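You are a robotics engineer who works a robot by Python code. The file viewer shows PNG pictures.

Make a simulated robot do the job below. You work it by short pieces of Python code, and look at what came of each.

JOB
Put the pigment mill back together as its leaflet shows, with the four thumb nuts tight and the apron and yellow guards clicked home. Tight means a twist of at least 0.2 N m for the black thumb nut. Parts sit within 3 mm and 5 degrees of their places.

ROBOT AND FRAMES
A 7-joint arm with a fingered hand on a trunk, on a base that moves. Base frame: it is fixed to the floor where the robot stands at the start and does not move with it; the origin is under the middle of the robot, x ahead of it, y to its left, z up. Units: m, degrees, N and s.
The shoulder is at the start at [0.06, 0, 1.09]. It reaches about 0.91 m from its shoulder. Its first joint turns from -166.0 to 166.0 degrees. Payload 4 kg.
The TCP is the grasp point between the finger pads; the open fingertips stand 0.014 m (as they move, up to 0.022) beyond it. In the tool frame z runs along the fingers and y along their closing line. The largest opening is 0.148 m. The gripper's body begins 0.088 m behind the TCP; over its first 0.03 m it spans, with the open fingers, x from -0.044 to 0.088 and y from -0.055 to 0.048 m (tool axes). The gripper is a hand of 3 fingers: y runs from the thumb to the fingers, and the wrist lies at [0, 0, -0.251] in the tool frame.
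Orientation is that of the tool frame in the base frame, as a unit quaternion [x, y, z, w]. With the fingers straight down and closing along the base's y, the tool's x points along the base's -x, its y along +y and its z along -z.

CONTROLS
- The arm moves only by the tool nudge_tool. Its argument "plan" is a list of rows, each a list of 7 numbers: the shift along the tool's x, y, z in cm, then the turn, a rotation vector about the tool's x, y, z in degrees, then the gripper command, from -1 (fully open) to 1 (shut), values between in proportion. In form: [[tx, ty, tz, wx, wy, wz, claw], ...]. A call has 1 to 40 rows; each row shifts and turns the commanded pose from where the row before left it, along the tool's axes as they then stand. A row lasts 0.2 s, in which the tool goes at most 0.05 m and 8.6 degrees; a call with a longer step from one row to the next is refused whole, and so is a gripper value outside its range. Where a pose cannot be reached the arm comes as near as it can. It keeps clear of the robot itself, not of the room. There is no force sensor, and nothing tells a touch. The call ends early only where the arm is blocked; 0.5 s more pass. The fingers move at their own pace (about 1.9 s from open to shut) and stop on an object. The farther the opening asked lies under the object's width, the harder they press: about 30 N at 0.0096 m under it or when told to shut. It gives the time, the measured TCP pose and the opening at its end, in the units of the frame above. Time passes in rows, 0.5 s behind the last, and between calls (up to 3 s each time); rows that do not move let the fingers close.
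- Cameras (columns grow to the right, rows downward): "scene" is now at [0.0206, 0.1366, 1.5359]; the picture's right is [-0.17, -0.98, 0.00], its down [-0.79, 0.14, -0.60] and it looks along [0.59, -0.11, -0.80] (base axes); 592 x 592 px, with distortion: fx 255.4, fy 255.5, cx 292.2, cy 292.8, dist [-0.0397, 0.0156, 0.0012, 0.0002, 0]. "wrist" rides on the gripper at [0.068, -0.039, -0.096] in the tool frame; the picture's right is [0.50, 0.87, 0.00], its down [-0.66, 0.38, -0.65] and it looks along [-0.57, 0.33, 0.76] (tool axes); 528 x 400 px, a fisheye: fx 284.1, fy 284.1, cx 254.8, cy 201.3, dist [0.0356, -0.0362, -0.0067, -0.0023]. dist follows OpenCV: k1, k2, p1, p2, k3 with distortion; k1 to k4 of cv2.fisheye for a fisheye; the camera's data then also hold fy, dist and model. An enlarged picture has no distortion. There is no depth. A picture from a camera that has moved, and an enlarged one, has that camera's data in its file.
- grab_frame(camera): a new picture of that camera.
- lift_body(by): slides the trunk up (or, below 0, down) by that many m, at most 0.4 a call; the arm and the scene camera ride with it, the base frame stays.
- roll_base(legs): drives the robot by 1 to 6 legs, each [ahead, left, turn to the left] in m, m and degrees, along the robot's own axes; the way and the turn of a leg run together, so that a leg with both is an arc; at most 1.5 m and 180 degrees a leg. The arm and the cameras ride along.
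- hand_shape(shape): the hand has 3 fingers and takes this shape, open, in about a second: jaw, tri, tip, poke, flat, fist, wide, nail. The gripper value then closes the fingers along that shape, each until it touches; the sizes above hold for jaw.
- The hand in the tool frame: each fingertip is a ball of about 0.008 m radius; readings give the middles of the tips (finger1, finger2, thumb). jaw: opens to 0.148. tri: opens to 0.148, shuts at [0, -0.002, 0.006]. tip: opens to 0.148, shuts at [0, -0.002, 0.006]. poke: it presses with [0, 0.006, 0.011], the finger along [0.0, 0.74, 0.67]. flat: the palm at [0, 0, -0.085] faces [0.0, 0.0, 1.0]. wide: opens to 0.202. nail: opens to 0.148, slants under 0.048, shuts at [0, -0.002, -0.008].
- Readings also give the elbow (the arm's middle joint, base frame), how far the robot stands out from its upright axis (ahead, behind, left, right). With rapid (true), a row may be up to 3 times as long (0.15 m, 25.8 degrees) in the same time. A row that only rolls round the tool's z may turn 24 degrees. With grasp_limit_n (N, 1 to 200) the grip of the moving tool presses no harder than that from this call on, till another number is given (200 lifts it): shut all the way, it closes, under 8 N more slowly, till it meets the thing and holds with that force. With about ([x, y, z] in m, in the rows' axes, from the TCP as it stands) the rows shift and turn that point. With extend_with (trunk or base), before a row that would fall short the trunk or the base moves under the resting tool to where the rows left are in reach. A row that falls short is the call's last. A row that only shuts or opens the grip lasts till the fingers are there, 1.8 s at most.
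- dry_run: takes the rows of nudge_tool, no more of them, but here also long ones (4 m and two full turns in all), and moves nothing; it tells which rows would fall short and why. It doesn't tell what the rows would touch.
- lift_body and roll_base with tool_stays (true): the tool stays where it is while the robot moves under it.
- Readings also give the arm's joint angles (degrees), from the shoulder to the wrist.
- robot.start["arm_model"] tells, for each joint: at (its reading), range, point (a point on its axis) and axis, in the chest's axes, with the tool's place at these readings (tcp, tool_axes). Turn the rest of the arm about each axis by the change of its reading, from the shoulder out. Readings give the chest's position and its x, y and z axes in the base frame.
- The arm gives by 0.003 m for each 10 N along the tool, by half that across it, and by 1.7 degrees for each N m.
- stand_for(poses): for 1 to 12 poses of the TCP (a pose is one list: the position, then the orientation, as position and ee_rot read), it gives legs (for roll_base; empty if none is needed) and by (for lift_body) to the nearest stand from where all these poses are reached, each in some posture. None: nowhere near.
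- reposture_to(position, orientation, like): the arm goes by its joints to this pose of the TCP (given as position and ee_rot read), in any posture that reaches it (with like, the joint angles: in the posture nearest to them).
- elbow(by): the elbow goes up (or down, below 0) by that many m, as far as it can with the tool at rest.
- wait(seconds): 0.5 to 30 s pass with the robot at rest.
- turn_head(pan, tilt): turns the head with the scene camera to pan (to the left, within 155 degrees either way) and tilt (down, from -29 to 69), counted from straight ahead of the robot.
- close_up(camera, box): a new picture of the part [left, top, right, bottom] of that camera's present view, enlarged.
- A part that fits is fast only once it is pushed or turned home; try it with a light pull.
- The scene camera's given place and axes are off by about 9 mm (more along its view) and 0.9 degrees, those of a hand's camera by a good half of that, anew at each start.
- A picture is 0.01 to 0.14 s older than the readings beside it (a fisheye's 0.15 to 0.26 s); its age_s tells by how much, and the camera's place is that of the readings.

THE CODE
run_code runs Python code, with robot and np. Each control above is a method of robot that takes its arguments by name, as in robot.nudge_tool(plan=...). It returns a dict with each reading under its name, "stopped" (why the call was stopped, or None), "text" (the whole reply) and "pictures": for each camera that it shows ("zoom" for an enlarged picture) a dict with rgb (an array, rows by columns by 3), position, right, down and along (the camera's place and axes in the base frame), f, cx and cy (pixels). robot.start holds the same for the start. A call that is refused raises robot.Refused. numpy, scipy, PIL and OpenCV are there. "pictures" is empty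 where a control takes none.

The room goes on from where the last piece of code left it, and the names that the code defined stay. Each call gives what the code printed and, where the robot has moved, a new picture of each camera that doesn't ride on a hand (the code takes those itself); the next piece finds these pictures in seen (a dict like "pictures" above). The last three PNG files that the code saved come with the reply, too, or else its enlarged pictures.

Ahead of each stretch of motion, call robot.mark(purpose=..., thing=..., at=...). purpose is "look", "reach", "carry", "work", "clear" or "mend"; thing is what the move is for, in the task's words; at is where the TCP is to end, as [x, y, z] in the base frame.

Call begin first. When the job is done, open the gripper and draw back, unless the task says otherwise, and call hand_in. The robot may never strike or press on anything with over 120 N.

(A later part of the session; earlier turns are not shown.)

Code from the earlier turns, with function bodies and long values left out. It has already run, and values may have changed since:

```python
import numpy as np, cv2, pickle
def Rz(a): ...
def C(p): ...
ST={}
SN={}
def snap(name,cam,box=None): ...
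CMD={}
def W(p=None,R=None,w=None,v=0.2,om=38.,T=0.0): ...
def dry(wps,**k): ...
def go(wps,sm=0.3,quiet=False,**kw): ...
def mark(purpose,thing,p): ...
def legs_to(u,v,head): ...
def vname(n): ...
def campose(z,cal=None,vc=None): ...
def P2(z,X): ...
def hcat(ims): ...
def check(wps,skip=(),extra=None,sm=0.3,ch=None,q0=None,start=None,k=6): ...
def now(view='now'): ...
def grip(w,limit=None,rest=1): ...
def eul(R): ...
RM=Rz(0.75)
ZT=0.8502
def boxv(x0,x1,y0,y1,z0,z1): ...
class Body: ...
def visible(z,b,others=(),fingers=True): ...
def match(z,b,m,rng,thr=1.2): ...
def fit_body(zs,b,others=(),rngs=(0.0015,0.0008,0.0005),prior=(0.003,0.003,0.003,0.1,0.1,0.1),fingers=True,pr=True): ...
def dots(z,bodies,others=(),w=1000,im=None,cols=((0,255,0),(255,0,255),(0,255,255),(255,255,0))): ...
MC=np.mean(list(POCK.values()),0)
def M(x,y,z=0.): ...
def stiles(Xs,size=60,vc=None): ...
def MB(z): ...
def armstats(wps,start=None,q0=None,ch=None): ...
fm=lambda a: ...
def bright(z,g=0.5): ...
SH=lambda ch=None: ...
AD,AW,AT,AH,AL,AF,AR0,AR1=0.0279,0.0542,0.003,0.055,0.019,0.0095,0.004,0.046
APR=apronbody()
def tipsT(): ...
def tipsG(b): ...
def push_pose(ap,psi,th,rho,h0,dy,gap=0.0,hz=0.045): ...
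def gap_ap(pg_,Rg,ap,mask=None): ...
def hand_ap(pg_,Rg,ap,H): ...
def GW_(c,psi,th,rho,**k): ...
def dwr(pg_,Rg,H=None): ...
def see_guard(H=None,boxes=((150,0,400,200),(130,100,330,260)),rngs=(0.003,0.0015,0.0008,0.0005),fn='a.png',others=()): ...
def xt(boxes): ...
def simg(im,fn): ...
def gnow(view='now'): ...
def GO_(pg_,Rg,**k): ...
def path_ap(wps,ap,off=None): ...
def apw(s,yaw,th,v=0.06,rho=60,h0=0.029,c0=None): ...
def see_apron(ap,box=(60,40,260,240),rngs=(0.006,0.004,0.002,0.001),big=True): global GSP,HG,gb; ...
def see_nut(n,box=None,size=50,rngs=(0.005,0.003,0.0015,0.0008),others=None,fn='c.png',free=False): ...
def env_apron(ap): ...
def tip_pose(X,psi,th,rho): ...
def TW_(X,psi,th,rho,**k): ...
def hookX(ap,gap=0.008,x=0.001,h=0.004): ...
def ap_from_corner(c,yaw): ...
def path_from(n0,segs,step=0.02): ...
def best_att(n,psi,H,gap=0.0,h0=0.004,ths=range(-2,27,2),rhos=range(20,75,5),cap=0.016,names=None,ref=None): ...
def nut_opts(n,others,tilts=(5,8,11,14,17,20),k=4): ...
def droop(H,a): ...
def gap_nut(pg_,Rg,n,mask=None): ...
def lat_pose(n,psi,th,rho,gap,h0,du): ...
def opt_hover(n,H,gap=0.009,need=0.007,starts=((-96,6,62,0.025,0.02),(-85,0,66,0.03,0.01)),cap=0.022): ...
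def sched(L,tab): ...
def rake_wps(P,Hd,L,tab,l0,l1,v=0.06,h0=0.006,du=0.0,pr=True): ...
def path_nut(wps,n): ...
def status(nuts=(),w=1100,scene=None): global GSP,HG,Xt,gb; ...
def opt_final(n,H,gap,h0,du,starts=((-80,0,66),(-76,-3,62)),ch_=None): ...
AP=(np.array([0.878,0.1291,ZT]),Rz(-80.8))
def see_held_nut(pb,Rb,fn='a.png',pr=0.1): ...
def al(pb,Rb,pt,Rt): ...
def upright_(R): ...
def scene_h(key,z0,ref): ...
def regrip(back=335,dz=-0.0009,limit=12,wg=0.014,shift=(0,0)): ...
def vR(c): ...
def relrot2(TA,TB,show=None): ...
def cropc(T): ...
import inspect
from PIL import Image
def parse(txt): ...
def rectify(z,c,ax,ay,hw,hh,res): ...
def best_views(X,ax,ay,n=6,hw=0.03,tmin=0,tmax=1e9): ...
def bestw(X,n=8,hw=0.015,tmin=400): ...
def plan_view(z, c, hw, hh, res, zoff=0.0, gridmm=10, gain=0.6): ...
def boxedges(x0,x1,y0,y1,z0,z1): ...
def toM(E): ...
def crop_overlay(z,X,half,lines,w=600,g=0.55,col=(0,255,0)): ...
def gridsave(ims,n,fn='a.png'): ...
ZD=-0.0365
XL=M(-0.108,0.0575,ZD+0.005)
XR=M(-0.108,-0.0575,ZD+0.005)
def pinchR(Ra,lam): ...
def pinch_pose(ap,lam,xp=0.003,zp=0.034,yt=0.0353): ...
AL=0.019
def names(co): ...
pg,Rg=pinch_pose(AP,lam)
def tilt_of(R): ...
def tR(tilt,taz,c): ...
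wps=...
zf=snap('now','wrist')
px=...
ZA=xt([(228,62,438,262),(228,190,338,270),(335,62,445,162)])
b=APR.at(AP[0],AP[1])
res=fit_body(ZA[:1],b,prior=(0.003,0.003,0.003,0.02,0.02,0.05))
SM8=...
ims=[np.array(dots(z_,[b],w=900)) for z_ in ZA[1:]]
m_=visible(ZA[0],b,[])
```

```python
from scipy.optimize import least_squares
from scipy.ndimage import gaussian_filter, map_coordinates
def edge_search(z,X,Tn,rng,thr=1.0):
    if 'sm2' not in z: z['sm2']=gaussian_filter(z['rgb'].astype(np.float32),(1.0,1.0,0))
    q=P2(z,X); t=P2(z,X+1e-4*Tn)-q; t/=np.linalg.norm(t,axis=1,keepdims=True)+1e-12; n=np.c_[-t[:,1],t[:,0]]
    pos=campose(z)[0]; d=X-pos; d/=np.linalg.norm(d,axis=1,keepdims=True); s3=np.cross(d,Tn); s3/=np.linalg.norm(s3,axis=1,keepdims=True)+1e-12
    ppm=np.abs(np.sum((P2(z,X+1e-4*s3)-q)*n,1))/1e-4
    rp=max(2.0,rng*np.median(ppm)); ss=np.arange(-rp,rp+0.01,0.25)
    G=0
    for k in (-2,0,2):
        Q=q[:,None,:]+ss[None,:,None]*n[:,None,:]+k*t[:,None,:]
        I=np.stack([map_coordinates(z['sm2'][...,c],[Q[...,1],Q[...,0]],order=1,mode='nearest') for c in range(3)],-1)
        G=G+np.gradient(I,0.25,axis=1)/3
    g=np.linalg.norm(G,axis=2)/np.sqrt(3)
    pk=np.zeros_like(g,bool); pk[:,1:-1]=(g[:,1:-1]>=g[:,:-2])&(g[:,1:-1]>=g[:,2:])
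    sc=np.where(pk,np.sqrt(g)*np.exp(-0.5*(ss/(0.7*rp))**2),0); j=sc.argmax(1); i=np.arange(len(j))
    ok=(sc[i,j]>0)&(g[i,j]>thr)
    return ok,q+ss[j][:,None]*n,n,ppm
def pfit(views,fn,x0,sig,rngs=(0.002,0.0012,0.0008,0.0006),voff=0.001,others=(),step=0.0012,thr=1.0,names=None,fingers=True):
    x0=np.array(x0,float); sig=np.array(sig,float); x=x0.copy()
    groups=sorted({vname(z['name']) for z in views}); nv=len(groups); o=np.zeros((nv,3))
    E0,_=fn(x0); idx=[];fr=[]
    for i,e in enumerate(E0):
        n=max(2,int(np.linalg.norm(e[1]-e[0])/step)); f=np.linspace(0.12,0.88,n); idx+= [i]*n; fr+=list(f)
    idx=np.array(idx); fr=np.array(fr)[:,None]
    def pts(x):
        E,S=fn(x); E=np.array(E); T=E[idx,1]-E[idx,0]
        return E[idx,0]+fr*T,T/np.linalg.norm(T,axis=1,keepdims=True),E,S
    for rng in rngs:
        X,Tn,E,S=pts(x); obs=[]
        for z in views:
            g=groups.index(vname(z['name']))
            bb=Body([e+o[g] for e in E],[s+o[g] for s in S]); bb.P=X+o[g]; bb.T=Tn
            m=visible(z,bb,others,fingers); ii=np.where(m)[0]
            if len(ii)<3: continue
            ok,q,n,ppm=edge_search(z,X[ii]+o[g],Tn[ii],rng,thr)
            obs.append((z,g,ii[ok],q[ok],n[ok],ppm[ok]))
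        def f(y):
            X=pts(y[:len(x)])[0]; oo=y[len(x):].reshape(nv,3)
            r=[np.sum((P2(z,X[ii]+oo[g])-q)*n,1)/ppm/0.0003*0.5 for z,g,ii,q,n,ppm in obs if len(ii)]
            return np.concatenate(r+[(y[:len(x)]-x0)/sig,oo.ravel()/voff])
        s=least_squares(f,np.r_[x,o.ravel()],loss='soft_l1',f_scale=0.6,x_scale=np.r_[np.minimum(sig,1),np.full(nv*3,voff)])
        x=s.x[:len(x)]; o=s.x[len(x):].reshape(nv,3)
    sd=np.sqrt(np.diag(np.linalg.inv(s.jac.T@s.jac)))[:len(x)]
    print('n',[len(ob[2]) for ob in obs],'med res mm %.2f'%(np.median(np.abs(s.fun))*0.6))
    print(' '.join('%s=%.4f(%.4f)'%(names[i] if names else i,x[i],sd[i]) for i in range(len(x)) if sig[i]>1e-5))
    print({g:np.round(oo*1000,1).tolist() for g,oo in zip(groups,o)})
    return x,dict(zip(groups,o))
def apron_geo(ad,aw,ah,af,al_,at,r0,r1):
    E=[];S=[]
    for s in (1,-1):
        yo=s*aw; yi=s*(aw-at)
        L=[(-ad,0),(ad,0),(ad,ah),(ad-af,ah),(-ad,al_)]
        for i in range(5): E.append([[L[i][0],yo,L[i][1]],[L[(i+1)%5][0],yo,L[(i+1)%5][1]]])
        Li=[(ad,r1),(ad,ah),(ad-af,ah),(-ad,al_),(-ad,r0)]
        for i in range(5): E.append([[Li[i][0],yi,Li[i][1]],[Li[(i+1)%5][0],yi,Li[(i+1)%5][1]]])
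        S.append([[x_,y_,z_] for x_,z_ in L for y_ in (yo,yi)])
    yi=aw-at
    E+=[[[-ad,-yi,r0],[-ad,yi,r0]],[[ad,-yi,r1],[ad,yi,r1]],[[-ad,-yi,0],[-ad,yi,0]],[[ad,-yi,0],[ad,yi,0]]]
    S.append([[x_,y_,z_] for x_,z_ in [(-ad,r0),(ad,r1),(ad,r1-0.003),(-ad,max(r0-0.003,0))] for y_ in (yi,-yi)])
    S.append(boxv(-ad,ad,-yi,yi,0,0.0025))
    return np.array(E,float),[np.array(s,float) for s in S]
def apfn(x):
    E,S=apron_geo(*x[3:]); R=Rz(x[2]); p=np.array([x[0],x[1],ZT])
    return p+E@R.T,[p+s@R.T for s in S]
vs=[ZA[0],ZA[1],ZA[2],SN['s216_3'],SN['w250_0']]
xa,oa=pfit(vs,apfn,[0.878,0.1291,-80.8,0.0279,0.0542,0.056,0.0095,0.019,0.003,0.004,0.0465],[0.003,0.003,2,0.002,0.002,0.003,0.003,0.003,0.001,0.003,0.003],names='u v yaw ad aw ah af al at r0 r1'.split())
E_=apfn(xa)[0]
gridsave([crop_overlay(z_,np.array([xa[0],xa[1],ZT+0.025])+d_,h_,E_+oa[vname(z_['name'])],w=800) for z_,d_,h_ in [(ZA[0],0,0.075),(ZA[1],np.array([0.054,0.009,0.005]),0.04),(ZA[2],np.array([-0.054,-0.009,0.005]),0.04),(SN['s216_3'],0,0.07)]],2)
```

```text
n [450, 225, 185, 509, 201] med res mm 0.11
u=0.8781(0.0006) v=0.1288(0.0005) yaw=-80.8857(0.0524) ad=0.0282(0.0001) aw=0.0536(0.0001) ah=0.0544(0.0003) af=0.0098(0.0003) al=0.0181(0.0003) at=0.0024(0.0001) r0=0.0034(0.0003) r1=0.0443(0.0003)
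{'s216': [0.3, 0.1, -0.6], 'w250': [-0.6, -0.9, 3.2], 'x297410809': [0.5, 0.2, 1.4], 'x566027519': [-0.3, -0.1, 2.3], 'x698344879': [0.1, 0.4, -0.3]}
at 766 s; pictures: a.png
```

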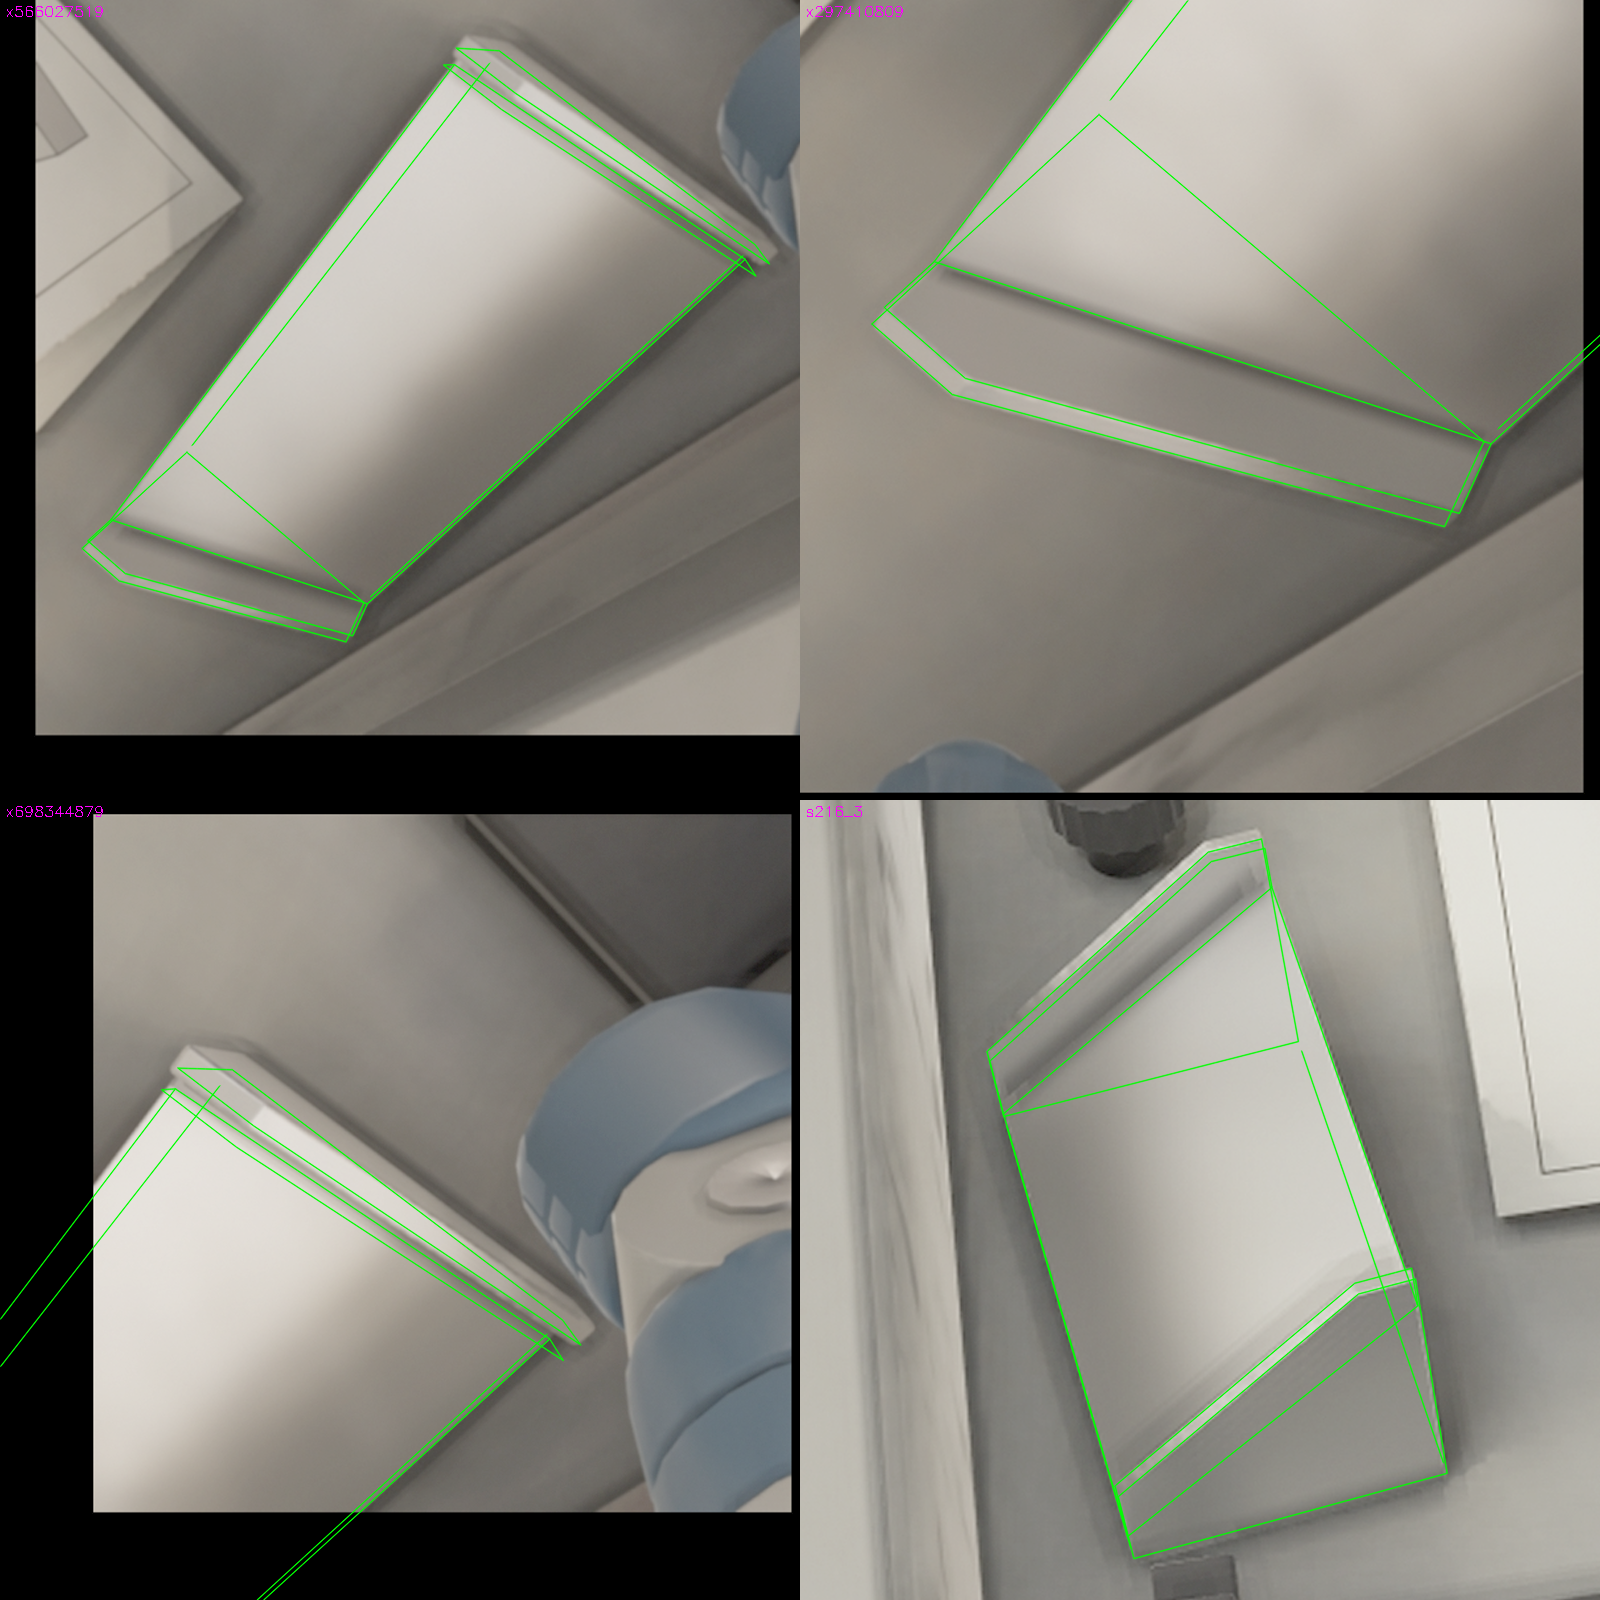

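```python
_vname=vname
def gname(z): return z['cam'][0]+'%.1f'%z['st']['t']
src_fix=None
def pfit(views,fn,x0,sig,rngs=(0.002,0.0012,0.0008,0.0006),voff=0.001,others=(),step=0.0012,thr=1.0,names=None,fingers=True):
    x0=np.array(x0,float); sig=np.array(sig,float); x=x0.copy()
    groups=sorted({gname(z) for z in views}); nv=len(groups); o=np.zeros((nv,3))
    E0,_=fn(x0); idx=[];fr=[]
    for i,e in enumerate(E0):
        n=max(2,int(np.linalg.norm(e[1]-e[0])/step)); f=np.linspace(0.12,0.88,n); idx+= [i]*n; fr+=list(f)
    idx=np.array(idx); fr=np.array(fr)[:,None]
    def pts(x):
        E,S=fn(x); E=np.array(E); T=E[idx,1]-E[idx,0]
        return E[idx,0]+fr*T,T/np.linalg.norm(T,axis=1,keepdims=True),E,S
    for rng in rngs:
        X,Tn,E,S=pts(x); obs=[]
        for z in views:
            g=groups.index(gname(z))
            bb=Body([e+o[g] for e in E],[s+o[g] for s in S]); bb.P=X+o[g]; bb.T=Tn
            m=visible(z,bb,others,fingers); ii=np.where(m)[0]
            if len(ii)<3: continue
            ok,q,n,ppm=edge_search(z,X[ii]+o[g],Tn[ii],rng,thr)
            obs.append((z,g,ii[ok],q[ok],n[ok],ppm[ok]))
        def f(y):
            X=pts(y[:len(x)])[0]; oo=y[len(x):].reshape(nv,3)
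            r=[np.sum((P2(z,X[ii]+oo[g])-q)*n,1)/ppm/0.0003*0.5 for z,g,ii,q,n,ppm in obs if len(ii)]
            return np.concatenate(r+[(y[:len(x)]-x0)/sig,oo.ravel()/voff])
        s=least_squares(f,np.r_[x,o.ravel()],loss='soft_l1',f_scale=0.6,x_scale=np.r_[np.minimum(sig,1),np.full(nv*3,voff)])
        x=s.x[:len(x)]; o=s.x[len(x):].reshape(nv,3)
    sd=np.sqrt(np.diag(np.linalg.inv(s.jac.T@s.jac)))[:len(x)]
    print('n',[len(ob[2]) for ob in obs],'med res mm %.2f'%(np.median(np.abs(s.fun))*0.6))
    print(' '.join('%s=%.4f(%.4f)'%(names[i] if names else i,x[i],sd[i]) for i in range(len(x)) if sig[i]>1e-5))
    print({g:np.round(oo*1000,1).tolist() for g,oo in zip(groups,o)})
    return x,dict(zip(groups,o))
xa,oa=pfit(vs[:4],apfn,[0.8783,0.1289,-80.85,0.0282,0.0550,0.0555,0.0098,0.019,0.0026,0.004,0.0455],[0.003,0.003,2,0.002,0.002,0.003,0.003,0.003,0.001,0.003,0.003],rngs=(0.001,0.0008,0.0006),names='u v yaw ad aw ah af al at r0 r1'.split())
E_=apfn(xa)[0]
gridsave([crop_overlay(z_,np.array([xa[0],xa[1],ZT+0.025])+d_,h_,E_+oa[gname(z_)],w=800) for z_,d_,h_ in [(ZA[0],0,0.075),(ZA[1],np.array([0.054,0.009,0.005]),0.04),(ZA[2],np.array([-0.054,-0.009,0.005]),0.04),(SN['s216_3'],0,0.07)]],2)
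```

```text
n [531, 227, 219, 518] med res mm 0.10
u=0.8777(0.0009) v=0.1288(0.0007) yaw=-80.9422(0.0491) ad=0.0281(0.0001) aw=0.0550(0.0001) ah=0.0555(0.0003) af=0.0101(0.0003) al=0.0193(0.0003) at=0.0033(0.0001) r0=0.0051(0.0004) r1=0.0461(0.0003)
{'s598.7': [0.2, 0.1, 0.0], 'w765.6': [-0.3, -0.1, 0.5]}
at 766 s; pictures: a.png
```

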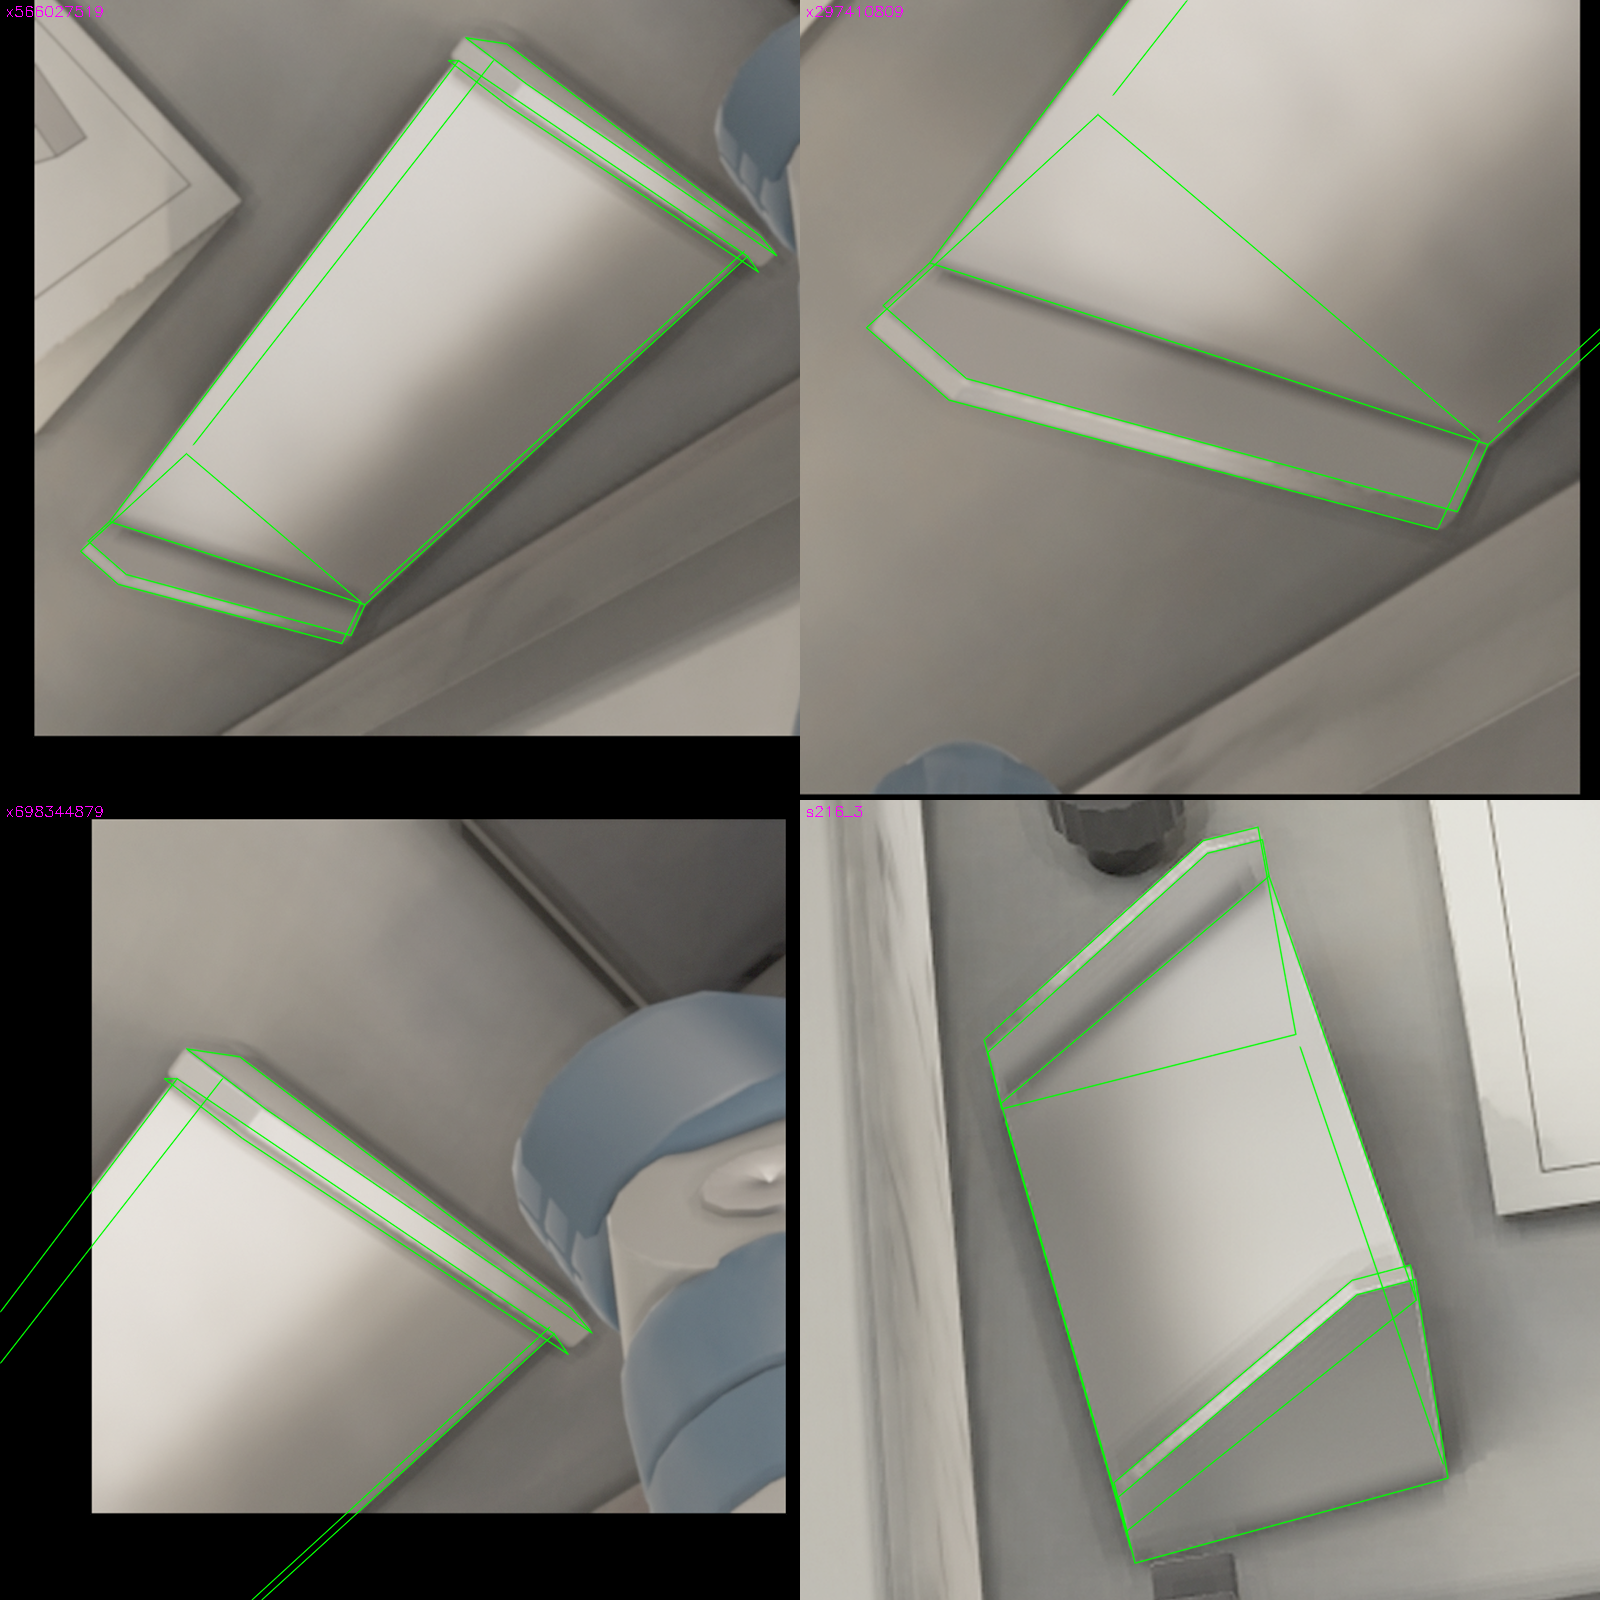

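```python
AD,AW,AH,AF,AL,AT=0.028,0.055,0.0555,0.010,0.019,0.003
E_,S_=apron_geo(AD,AW,AH,AF,AL,AT,0.0042,0.046); APR=Body(list(E_),S_)
AP=(np.array([0.8775,0.1287,ZT]),Rz(-80.9)); env_apron(AP)
def stripfn(x):
    yi,wd,x0,x1,h,xc0,xc1,yc,dy=x
    bx=[(x0,x1,dy+yi,dy+yi+wd),(x0,x1,dy-yi-wd,dy-yi),(xc0,xc1,dy-yc,dy+yc)]
    E=[];S=[]
    for b_ in bx:
        E+=boxedges(*b_,ZD,ZD+h); S.append(MC+boxv(*b_,ZD,ZD+h)@RM.T)
    return MC+np.array(E)@RM.T,S
vs2=[SN['w1_9'],SN['w1_14'],SN['w156_2'],SN['w153_2']]
oth=[MB(SN['w156_2'])] if False else []
xs,os_=pfit(vs2,stripfn,[0.0558,0.005,-0.1205,-0.0955,0.008,-0.0675,-0.0625,0.05,0],[0.002,0.002,0.002,0.002,0.002,0.002,0.002,0.002,0.001],rngs=(0.001,0.0007,0.0005),names='yi wd x0 x1 h xc0 xc1 yc dy'.split(),step=0.0008)
E_=stripfn(xs)[0]
gridsave([crop_overlay(z_,X_,0.02,E_+os_[gname(z_)],w=600) for z_,X_ in [(vs2[0],XL),(vs2[2],XL),(vs2[0],M(-0.065,0.04,ZD)),(vs2[1],XR),(vs2[2],XR),(vs2[1],M(-0.065,-0.04,ZD))]]+[crop_overlay(SM8[0],XL,0.02,E_),crop_overlay(SM8[1],XR,0.02,E_),crop_overlay(vs2[2],M(-0.065,0.02,ZD),0.03,E_+os_[gname(vs2[2])])],3)
```

```text
n [392, 330, 474, 546] med res mm 0.24
yi=0.0561(0.0001) wd=0.0044(0.0001) x0=-0.1205(0.0006) x1=-0.0956(0.0006) h=0.0075(0.0001) xc0=-0.0678(0.0006) xc1=-0.0621(0.0006) yc=0.0499(0.0002) dy=0.0001(0.0006)
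{'w441.9': [0.5, 0.0, -0.3], 'w443.9': [-0.0, -0.0, -0.7], 'w5.5': [-0.5, 0.1, 0.6]}
at 766 s; pictures: a.png
```

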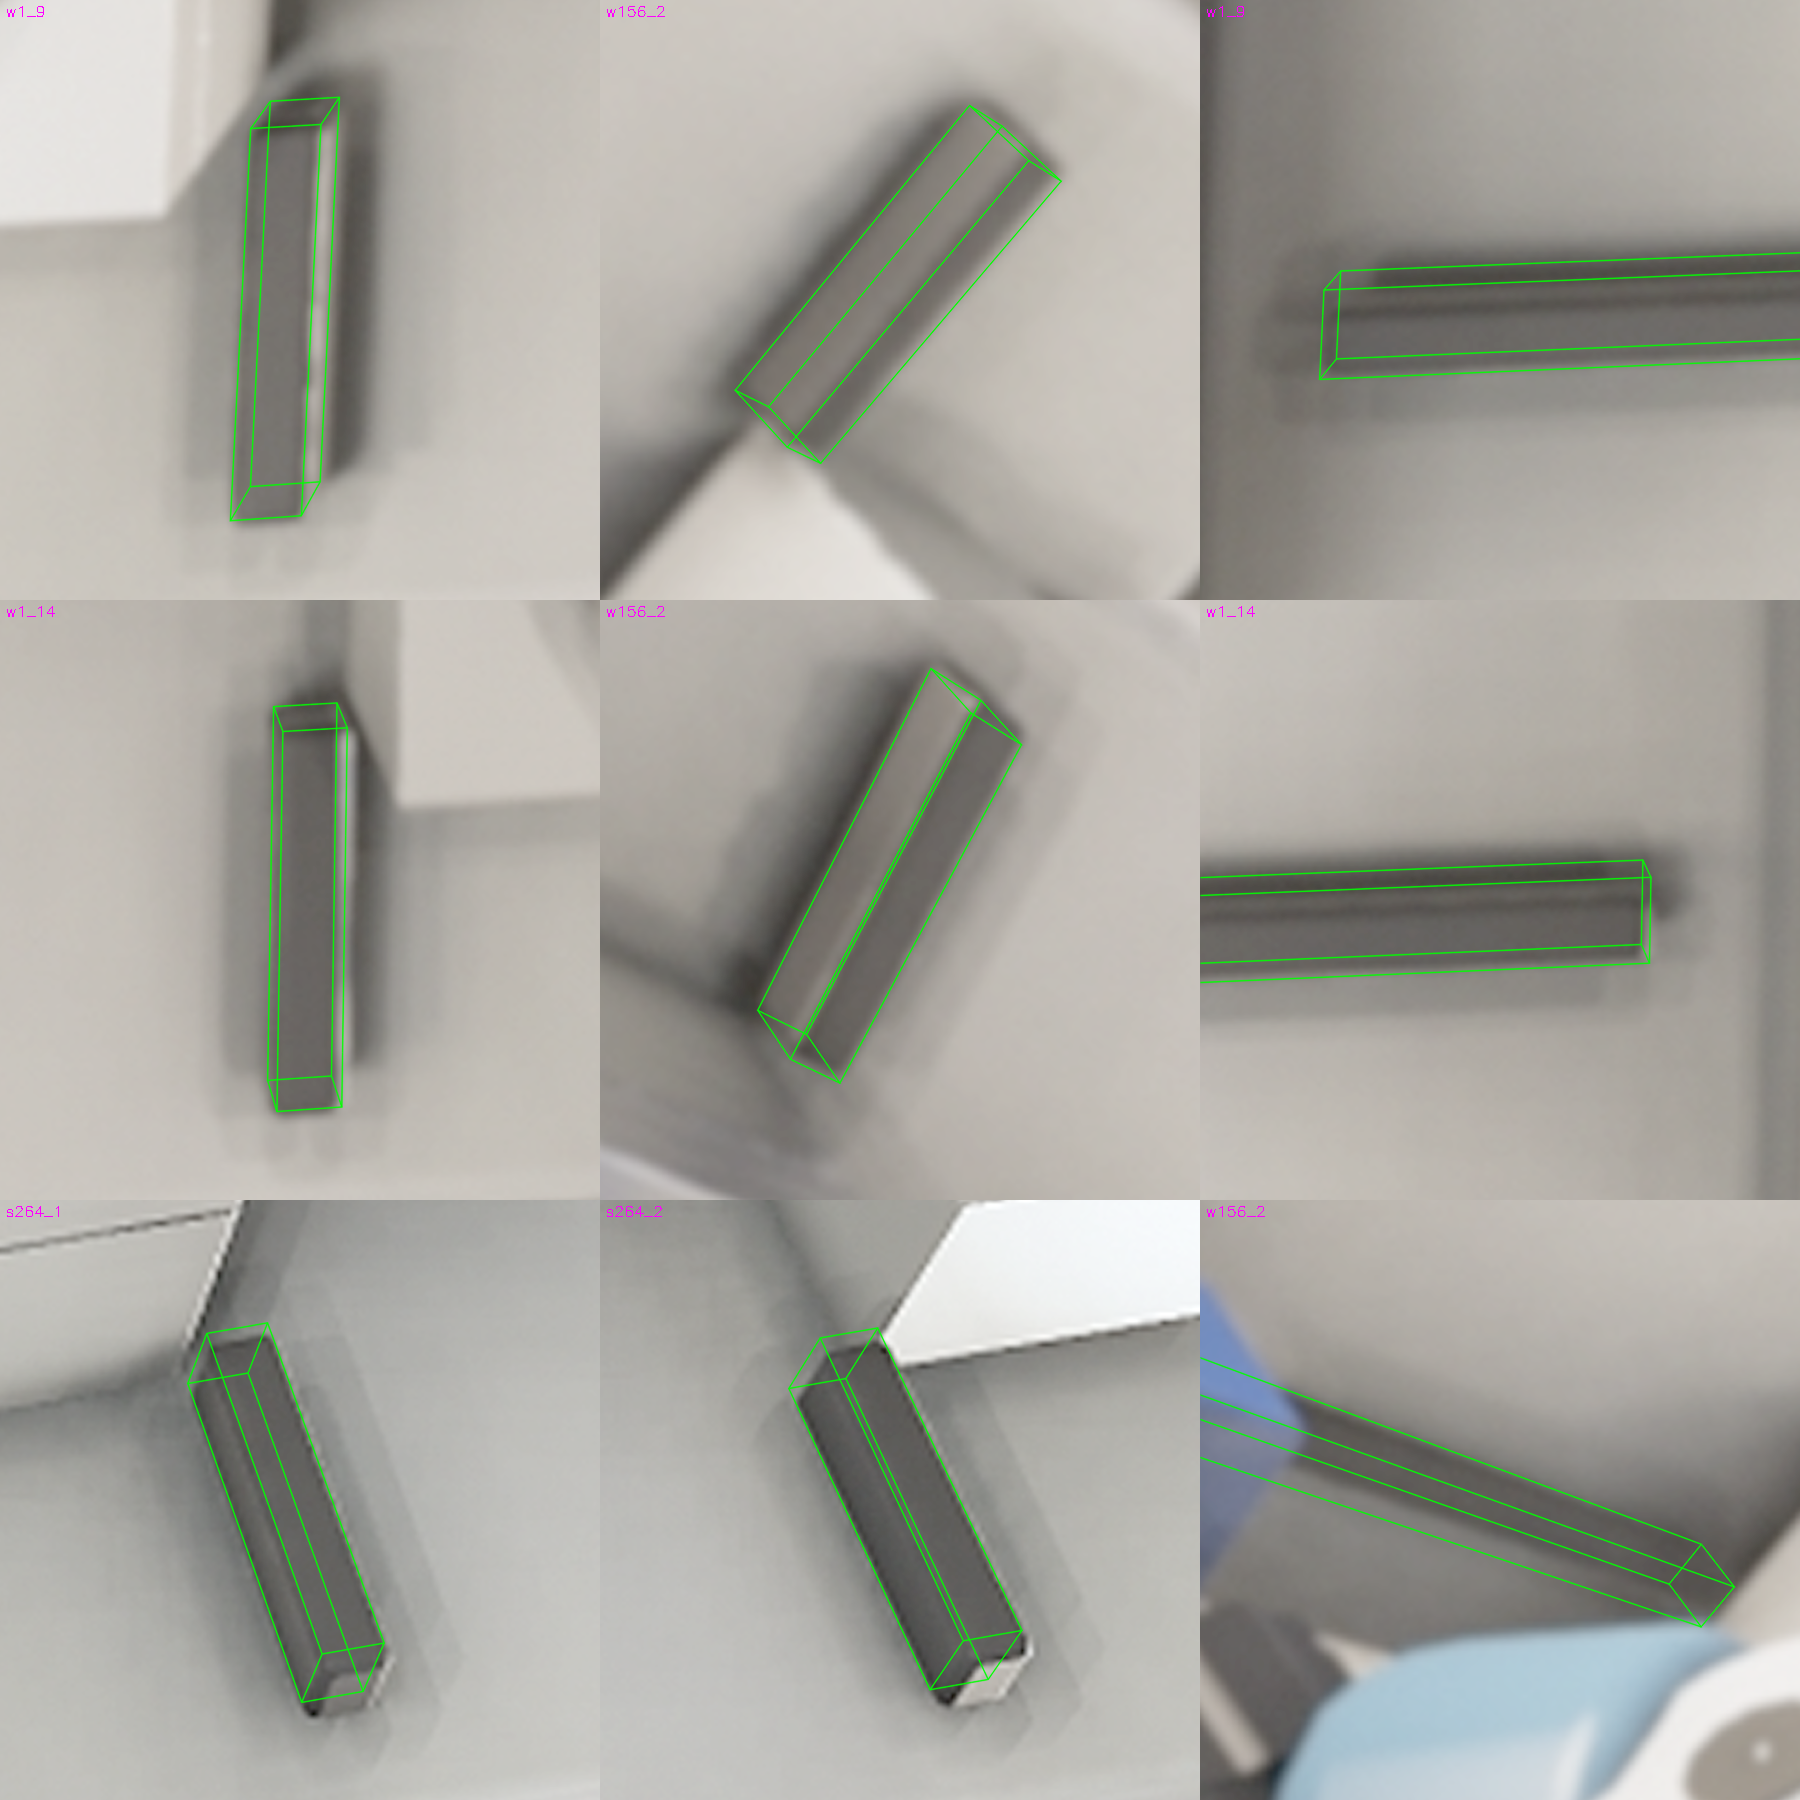

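```python
pg,Rg=pinch_pose(AP,30,xp=0.0025,zp=0.0335,yt=0.0358)
pc=pg-np.array([0.0005,0.0015,-0.0012])
wps=[W(pc,Rg,w=0.148,v=0.07)]
print(check(wps,skip=('apronH','apronL')))
mark('reach','apron',pc)
go(wps+[W(T=0.1)])
ZB=xt([(200,20,460,280)])
b0=fit_body(ZB,APR.at(*AP),prior=(0.003,0.003,0.003,0.02,0.02,0.05))
snap('now','wrist'); p_,R_=now()
print('tips in apron frame',(p_+tipsT()@R_.T-b0.p)@b0.R)
simg(dots(bright(ZB[0]),[b0],w=1000),'a.png')
```

```text
5 rows; ik err 0.0 mm q end [126. -65. 126.  69.  20.  69. -87.] | rack1 8(f1@5), counter 22(f2@5), table 24(f1@5), leaflet 26(th@5), rib2 53(th@5), leaffoot 60(f2@5)
[125.5829 -64.9204 125.5476  68.8467  19.516   68.865  -86.8233]
err mm [ 1.6592  1.9699 -0.4962] deg [ 0.3088 -0.1589  0.1921]
t 767.0 stopped None p [0.8835 0.0991 0.9075] z [ 0.0831 -0.4888 -0.8684] y [-0.1385  0.8573 -0.4958] w 0.147 jaw
  q [125.5, -64.9, 125.4, 68.8, 19.9, 68.7, -87.1] elbow [0.5499 0.186  1.214 ] tips [[0.0706, 0.0412, 0.0064], [-0.0703, 0.0408, 0.0043], [-0.0001, -0.0823, 0.0056]]
fit: n [280] moved mm [-0.77 -0.16 -0.12] deg [-0.49  0.84  0.03] sd [0.06 0.07 0.14] [0.11 0.08 0.07] cost 0.34
tips in apron frame [[-0.0034 -0.07    0.0302]
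 [-0.0044  0.0709  0.035 ]
 [ 0.1037 -0.0002  0.0929]]
at 767 s; pictures: scene, a.png
```

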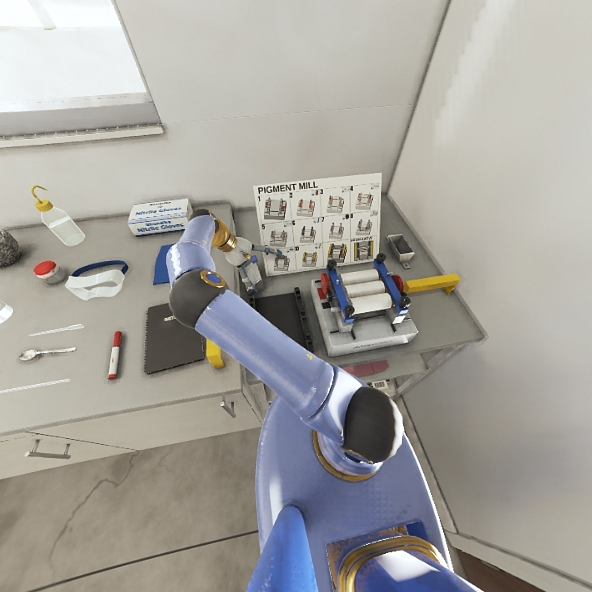

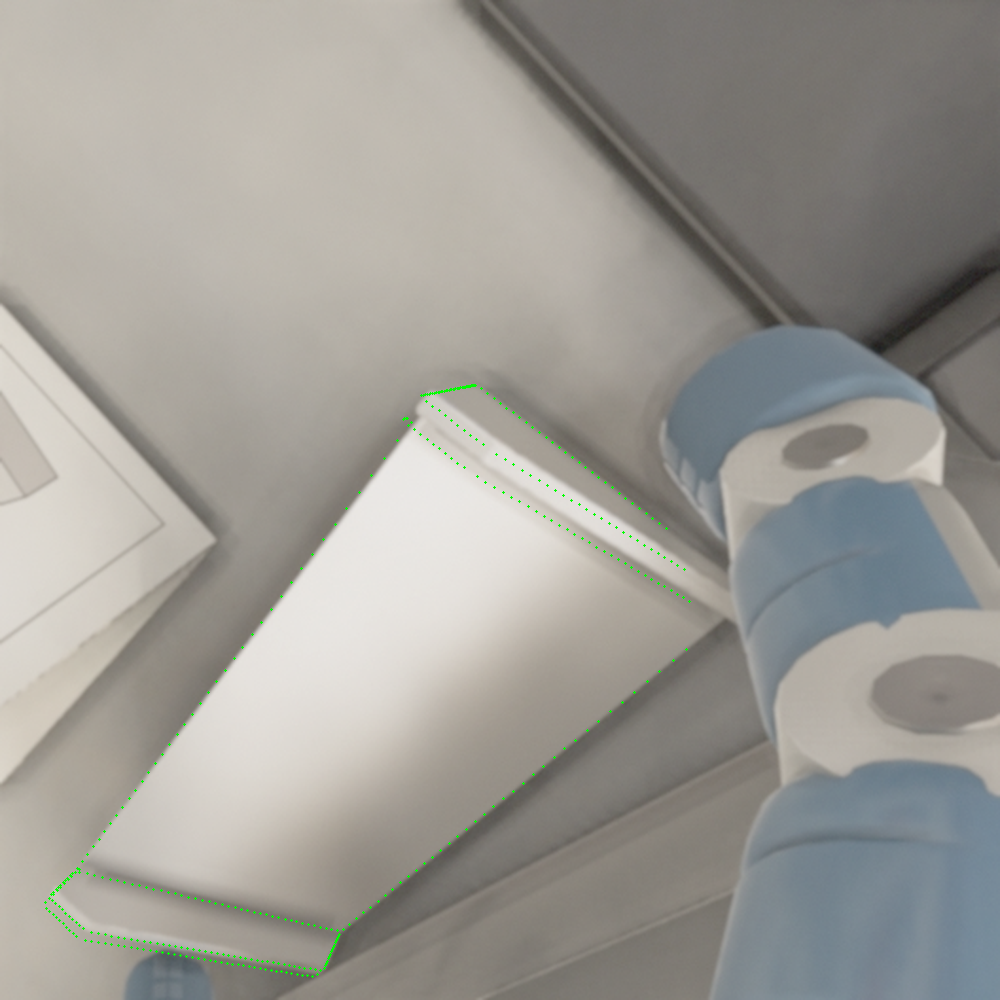

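```python
grip(0.106,10,rest=2)
print(tipsT())
ZB=xt([(200,20,460,280)])
b1=fit_body(ZB,b0,rngs=(0.003,0.0015,0.0008,0.0005),prior=(0.005,0.005,0.005,0.1,0.1,0.05))
snap('now','wrist'); p_,R_=now()
print(b1.p,eul(b1.R))
print('tips in apron frame',(p_+tipsT()@R_.T-b1.p)@b1.R)
simg(dots(bright(ZB[0]),[b1],w=1000),'a.png')
```

```text
t 772.5 width 0.116 r [0.0677 0.0656 0.0575] z [0.0063 0.0056 0.0071] None
[[ 0.0609  0.0295  0.0063]
 [-0.0593  0.028   0.0056]
 [-0.0007 -0.0575  0.0071]]
fit: n [194] moved mm [ 1.1  -2.94 -1.34] deg [-2.98 -1.7   0.2 ] sd [0.09 0.08 0.17] [0.13 0.09 0.08] cost 0.22
[0.8778 0.1256 0.8487] [  0.29  -3.57 -80.71]
tips in apron frame [[ 0.0056 -0.0602  0.0383]
 [ 0.0067  0.06    0.0395]
 [ 0.0841  0.0014  0.0759]]
at 774 s; pictures: scene, a.png
```

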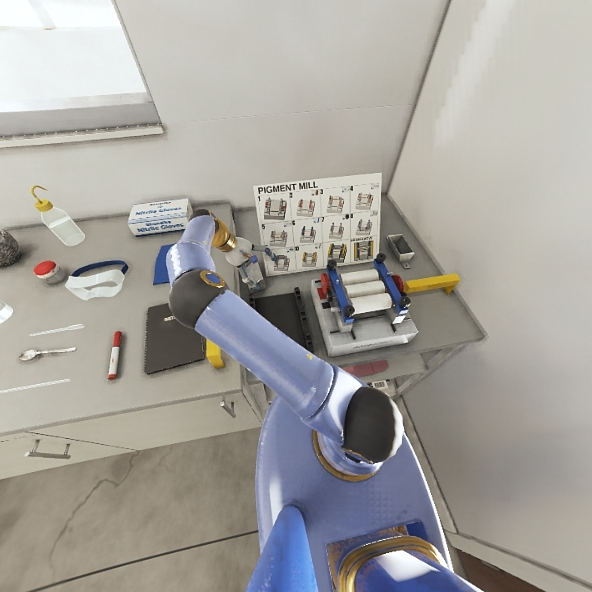

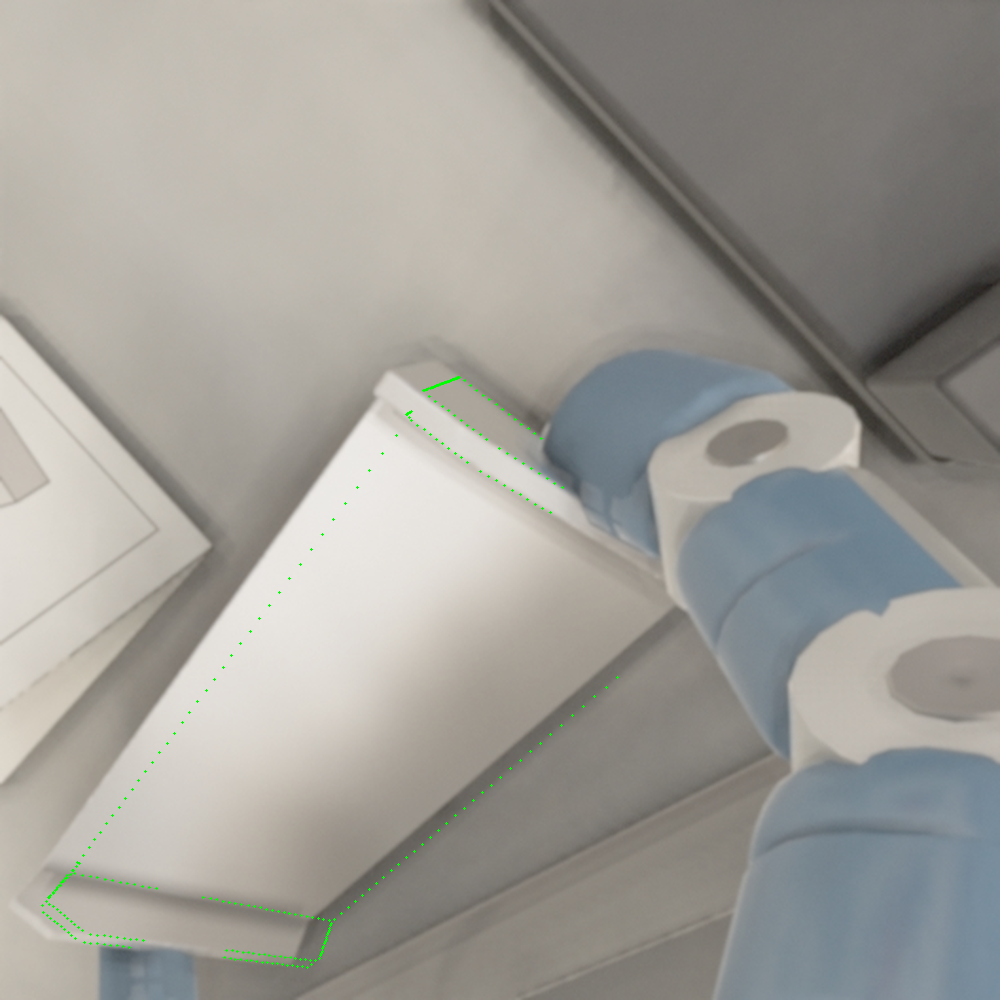

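```python
def escore(zs,b,others=()):
    s=0;n=0
    for z in zs:
        m=visible(z,b,others); X=(b.p+b.P@b.R.T)[m]; Tn=(b.T@b.R.T)[m]
        if len(X)<5: continue
        ok,q,nn,ppm=edge_search(z,X,Tn,0.0004,1.2)
        d=np.abs(np.sum((P2(z,X)-q)*nn,1))/ppm
        s+=np.sum(ok*np.exp(-0.5*(d/0.00025)**2)); n+=len(X)
    return s/max(n,1)
def multifit(zs,body,starts,others=(),rngs=(0.002,0.001,0.0006),prior=(0.005,0.005,0.005,0.1,0.1,0.05)):
    out=[]
    for p,R in starts:
        bb=fit_body(zs,body.at(p,R),others,rngs,prior,pr=False); out.append((escore(zs,bb,others),bb))
    out.sort(key=lambda t:-t[0]); print('scores',np.round([o[0] for o in out[:6]],2))
    return out[0][1]
st_=[(b0.p-R_[:,1]*d_+np.array([0,0,dz_]),AP[1]) for d_ in (0.005,0.007,0.009) for dz_ in (0,-0.002)]
b1=multifit(ZB,APR,st_)
print(b1.p,eul(b1.R))
print('tips in apron frame',(p_+tipsT()@R_.T-b1.p)@b1.R)
simg(dots(bright(ZB[0]),[b1],w=1000),'a.png')
```

```text
scores [0.74 0.57 0.53 0.51 0.49 0.47]
[0.8784 0.121  0.8535] [  0.13  -3.72 -81.22]
tips in apron frame [[ 0.0013 -0.0602  0.0336]
 [ 0.0013  0.06    0.0352]
 [ 0.0793  0.002   0.0712]]
at 774 s; pictures: a.png
```

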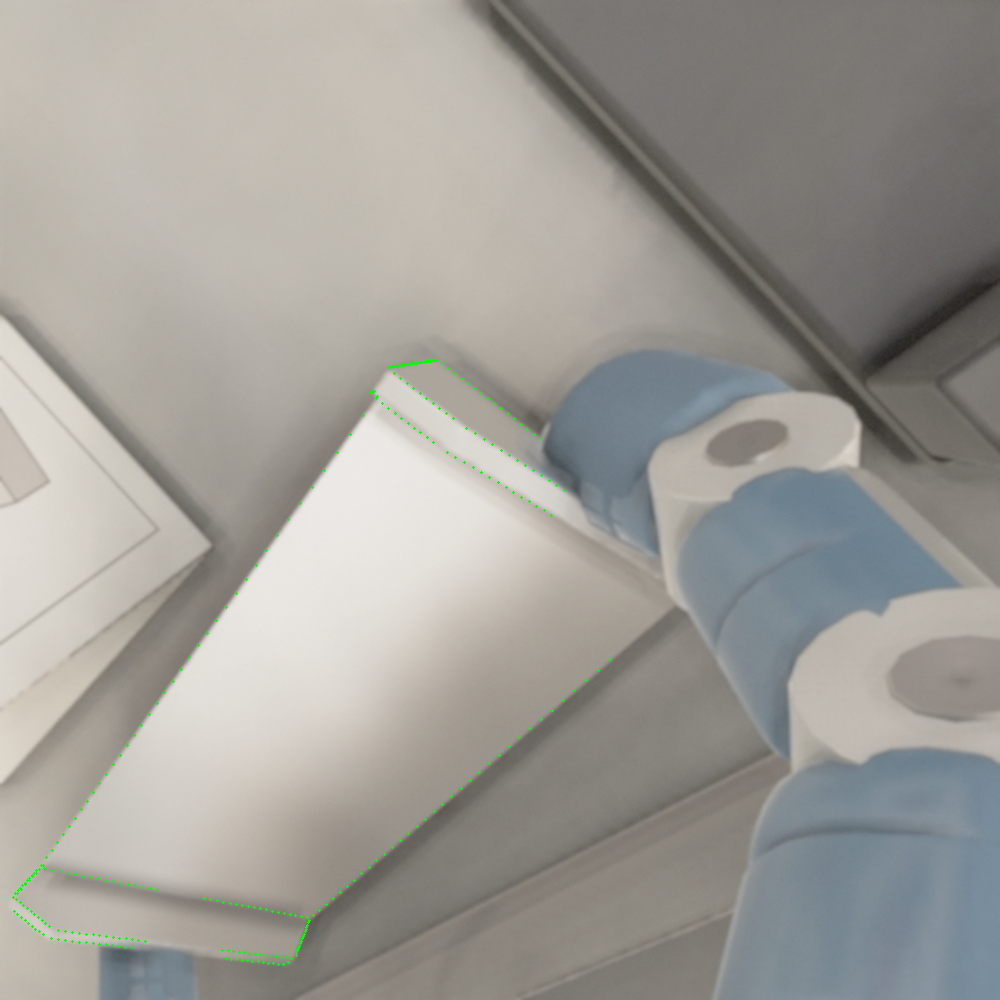

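```python
HA=(R_.T@(b1.p-p_),R_.T@b1.R)
print(HA[0],eul(HA[1]))
def tool_at(H,pb,Rb):
    R=Rb@H[1].T; return pb-R@H[0],R
ASEAT=M(-0.0965,0,ZD)
Rin=pinchR(RM,27)
pin_=M(-0.108,0,ZD)+np.array([0.0013,0,0.0345])-Rin@np.array([0,0.029,0.006])
print('install tcp',pin_,'wrist',pin_-0.251*Rin[:,2])
print(SH(), C(np.array(ST['chest position'])))
STAND=(0.19,-0.24)
dB=np.array([STAND[0]-0.2845,STAND[1]+0.0512,0])
print(legs_to(*STAND,0))
p1=pin_-dB+np.array([-0.012,0,0.125])
print(p1)
pc=CMD['p'].copy()
wps=[W(pc+[-0.002,0.002,0.05],Rg,v=0.1),W(pc+[-0.05,-0.01,0.14],tR(29,-62,219+19),v=0.18,om=40),W(p1,Rin,v=0.18,om=40)]
print(check(wps,skip=('apronH','apronL')))
print(fm(armstats(wps)))
dry(wps)
wps_b=wps+[W(p1-[0,0,0.0],Rin)]
```

```text
[0.0008 0.045  0.0363] [179.61 -26.03 -89.44]
install tcp [ 0.6043 -0.1905  0.9733] wrist [ 0.4903 -0.192   1.197 ]
[ 0.3443 -0.0508  1.0897] [ 0.2843 -0.0509  1.0895]
[[-0.09550659154333566, -0.18793641221269872, -0.1999999999999993]]
[ 0.6868 -0.0017  1.0983]
15 rows; ik err 0.0 mm q end [   3.  -20.   11.  133.    0.   39. -172.] | leaflet 23(th@0), rack1 24(f1@0), counter 29(f2@0), table 29(f1@0), leaffoot 52(f2@0), rib2 65(th@0)
[   2.755   -19.8001   11.2189  133.2254    0.1844   39.4432 -172.    ]
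{'n': 15.0, 'err': 0.0, 'elv': -0.04, 'elz': 1.213, 'q2': -65.003, 'q4': 133.225, 'rate': 32.15, 'travel': 564.013, 'qend': array([   3.,  -20.,   11.,  133.,    0.,   39., -172.]), 'el': array([ 0.26, -0.04,  1.42])}
15 rows: every row is in reach
fingertips at the last pose, as now bent (base frame): [[0.664, 0.072, 1.078], [0.64, 0.189, 1.079], [0.728, 0.148, 1.117]]
at 776 s; pictures: scene
```

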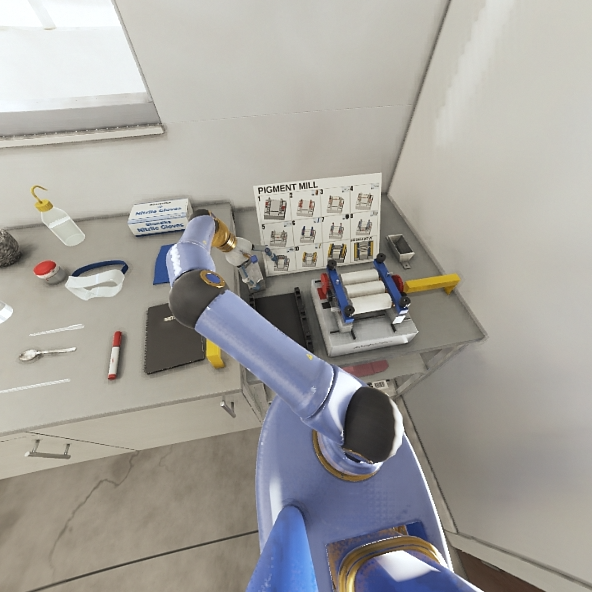

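```python
q_in=pin_-dB
wall=wps+[W(q_in+[0,0,0.03],Rin,v=0.15),W(q_in,Rin,v=0.1),W(q_in+[-0.016,0,-0.014],Rin,v=0.1),W(q_in+[0.0,0,-0.02],Rin,v=0.1),W(q_in+[0.0,0,-0.02],Rz(4)@Rin,v=0.1)]
dry(wall)
print(fm(armstats(wall)))
```

```text
23 rows: would fall short: row 21 (row 21: joint 4 at its end (1 is at the shoulder); short by 0.007 m and 0.0 degrees; another posture of the arm reaches the last pose; with extend_with the robot looks for a place from which the rows are in reach)
fingertips at the last pose, as now bent (base frame): [[0.68, 0.074, 0.933], [0.648, 0.19, 0.934], [0.738, 0.155, 0.972]]
{'n': 23.0, 'err': 0.008, 'elv': -0.044, 'elz': 1.213, 'q2': -65.003, 'q4': 147.0, 'rate': 28.33, 'travel': 765.542, 'qend': array([  17.,   -0.,   26.,  147.,  -17.,    7., -159.]), 'el': array([ 0.38, -0.04,  1.43])}
at 778 s; pictures: scene
```

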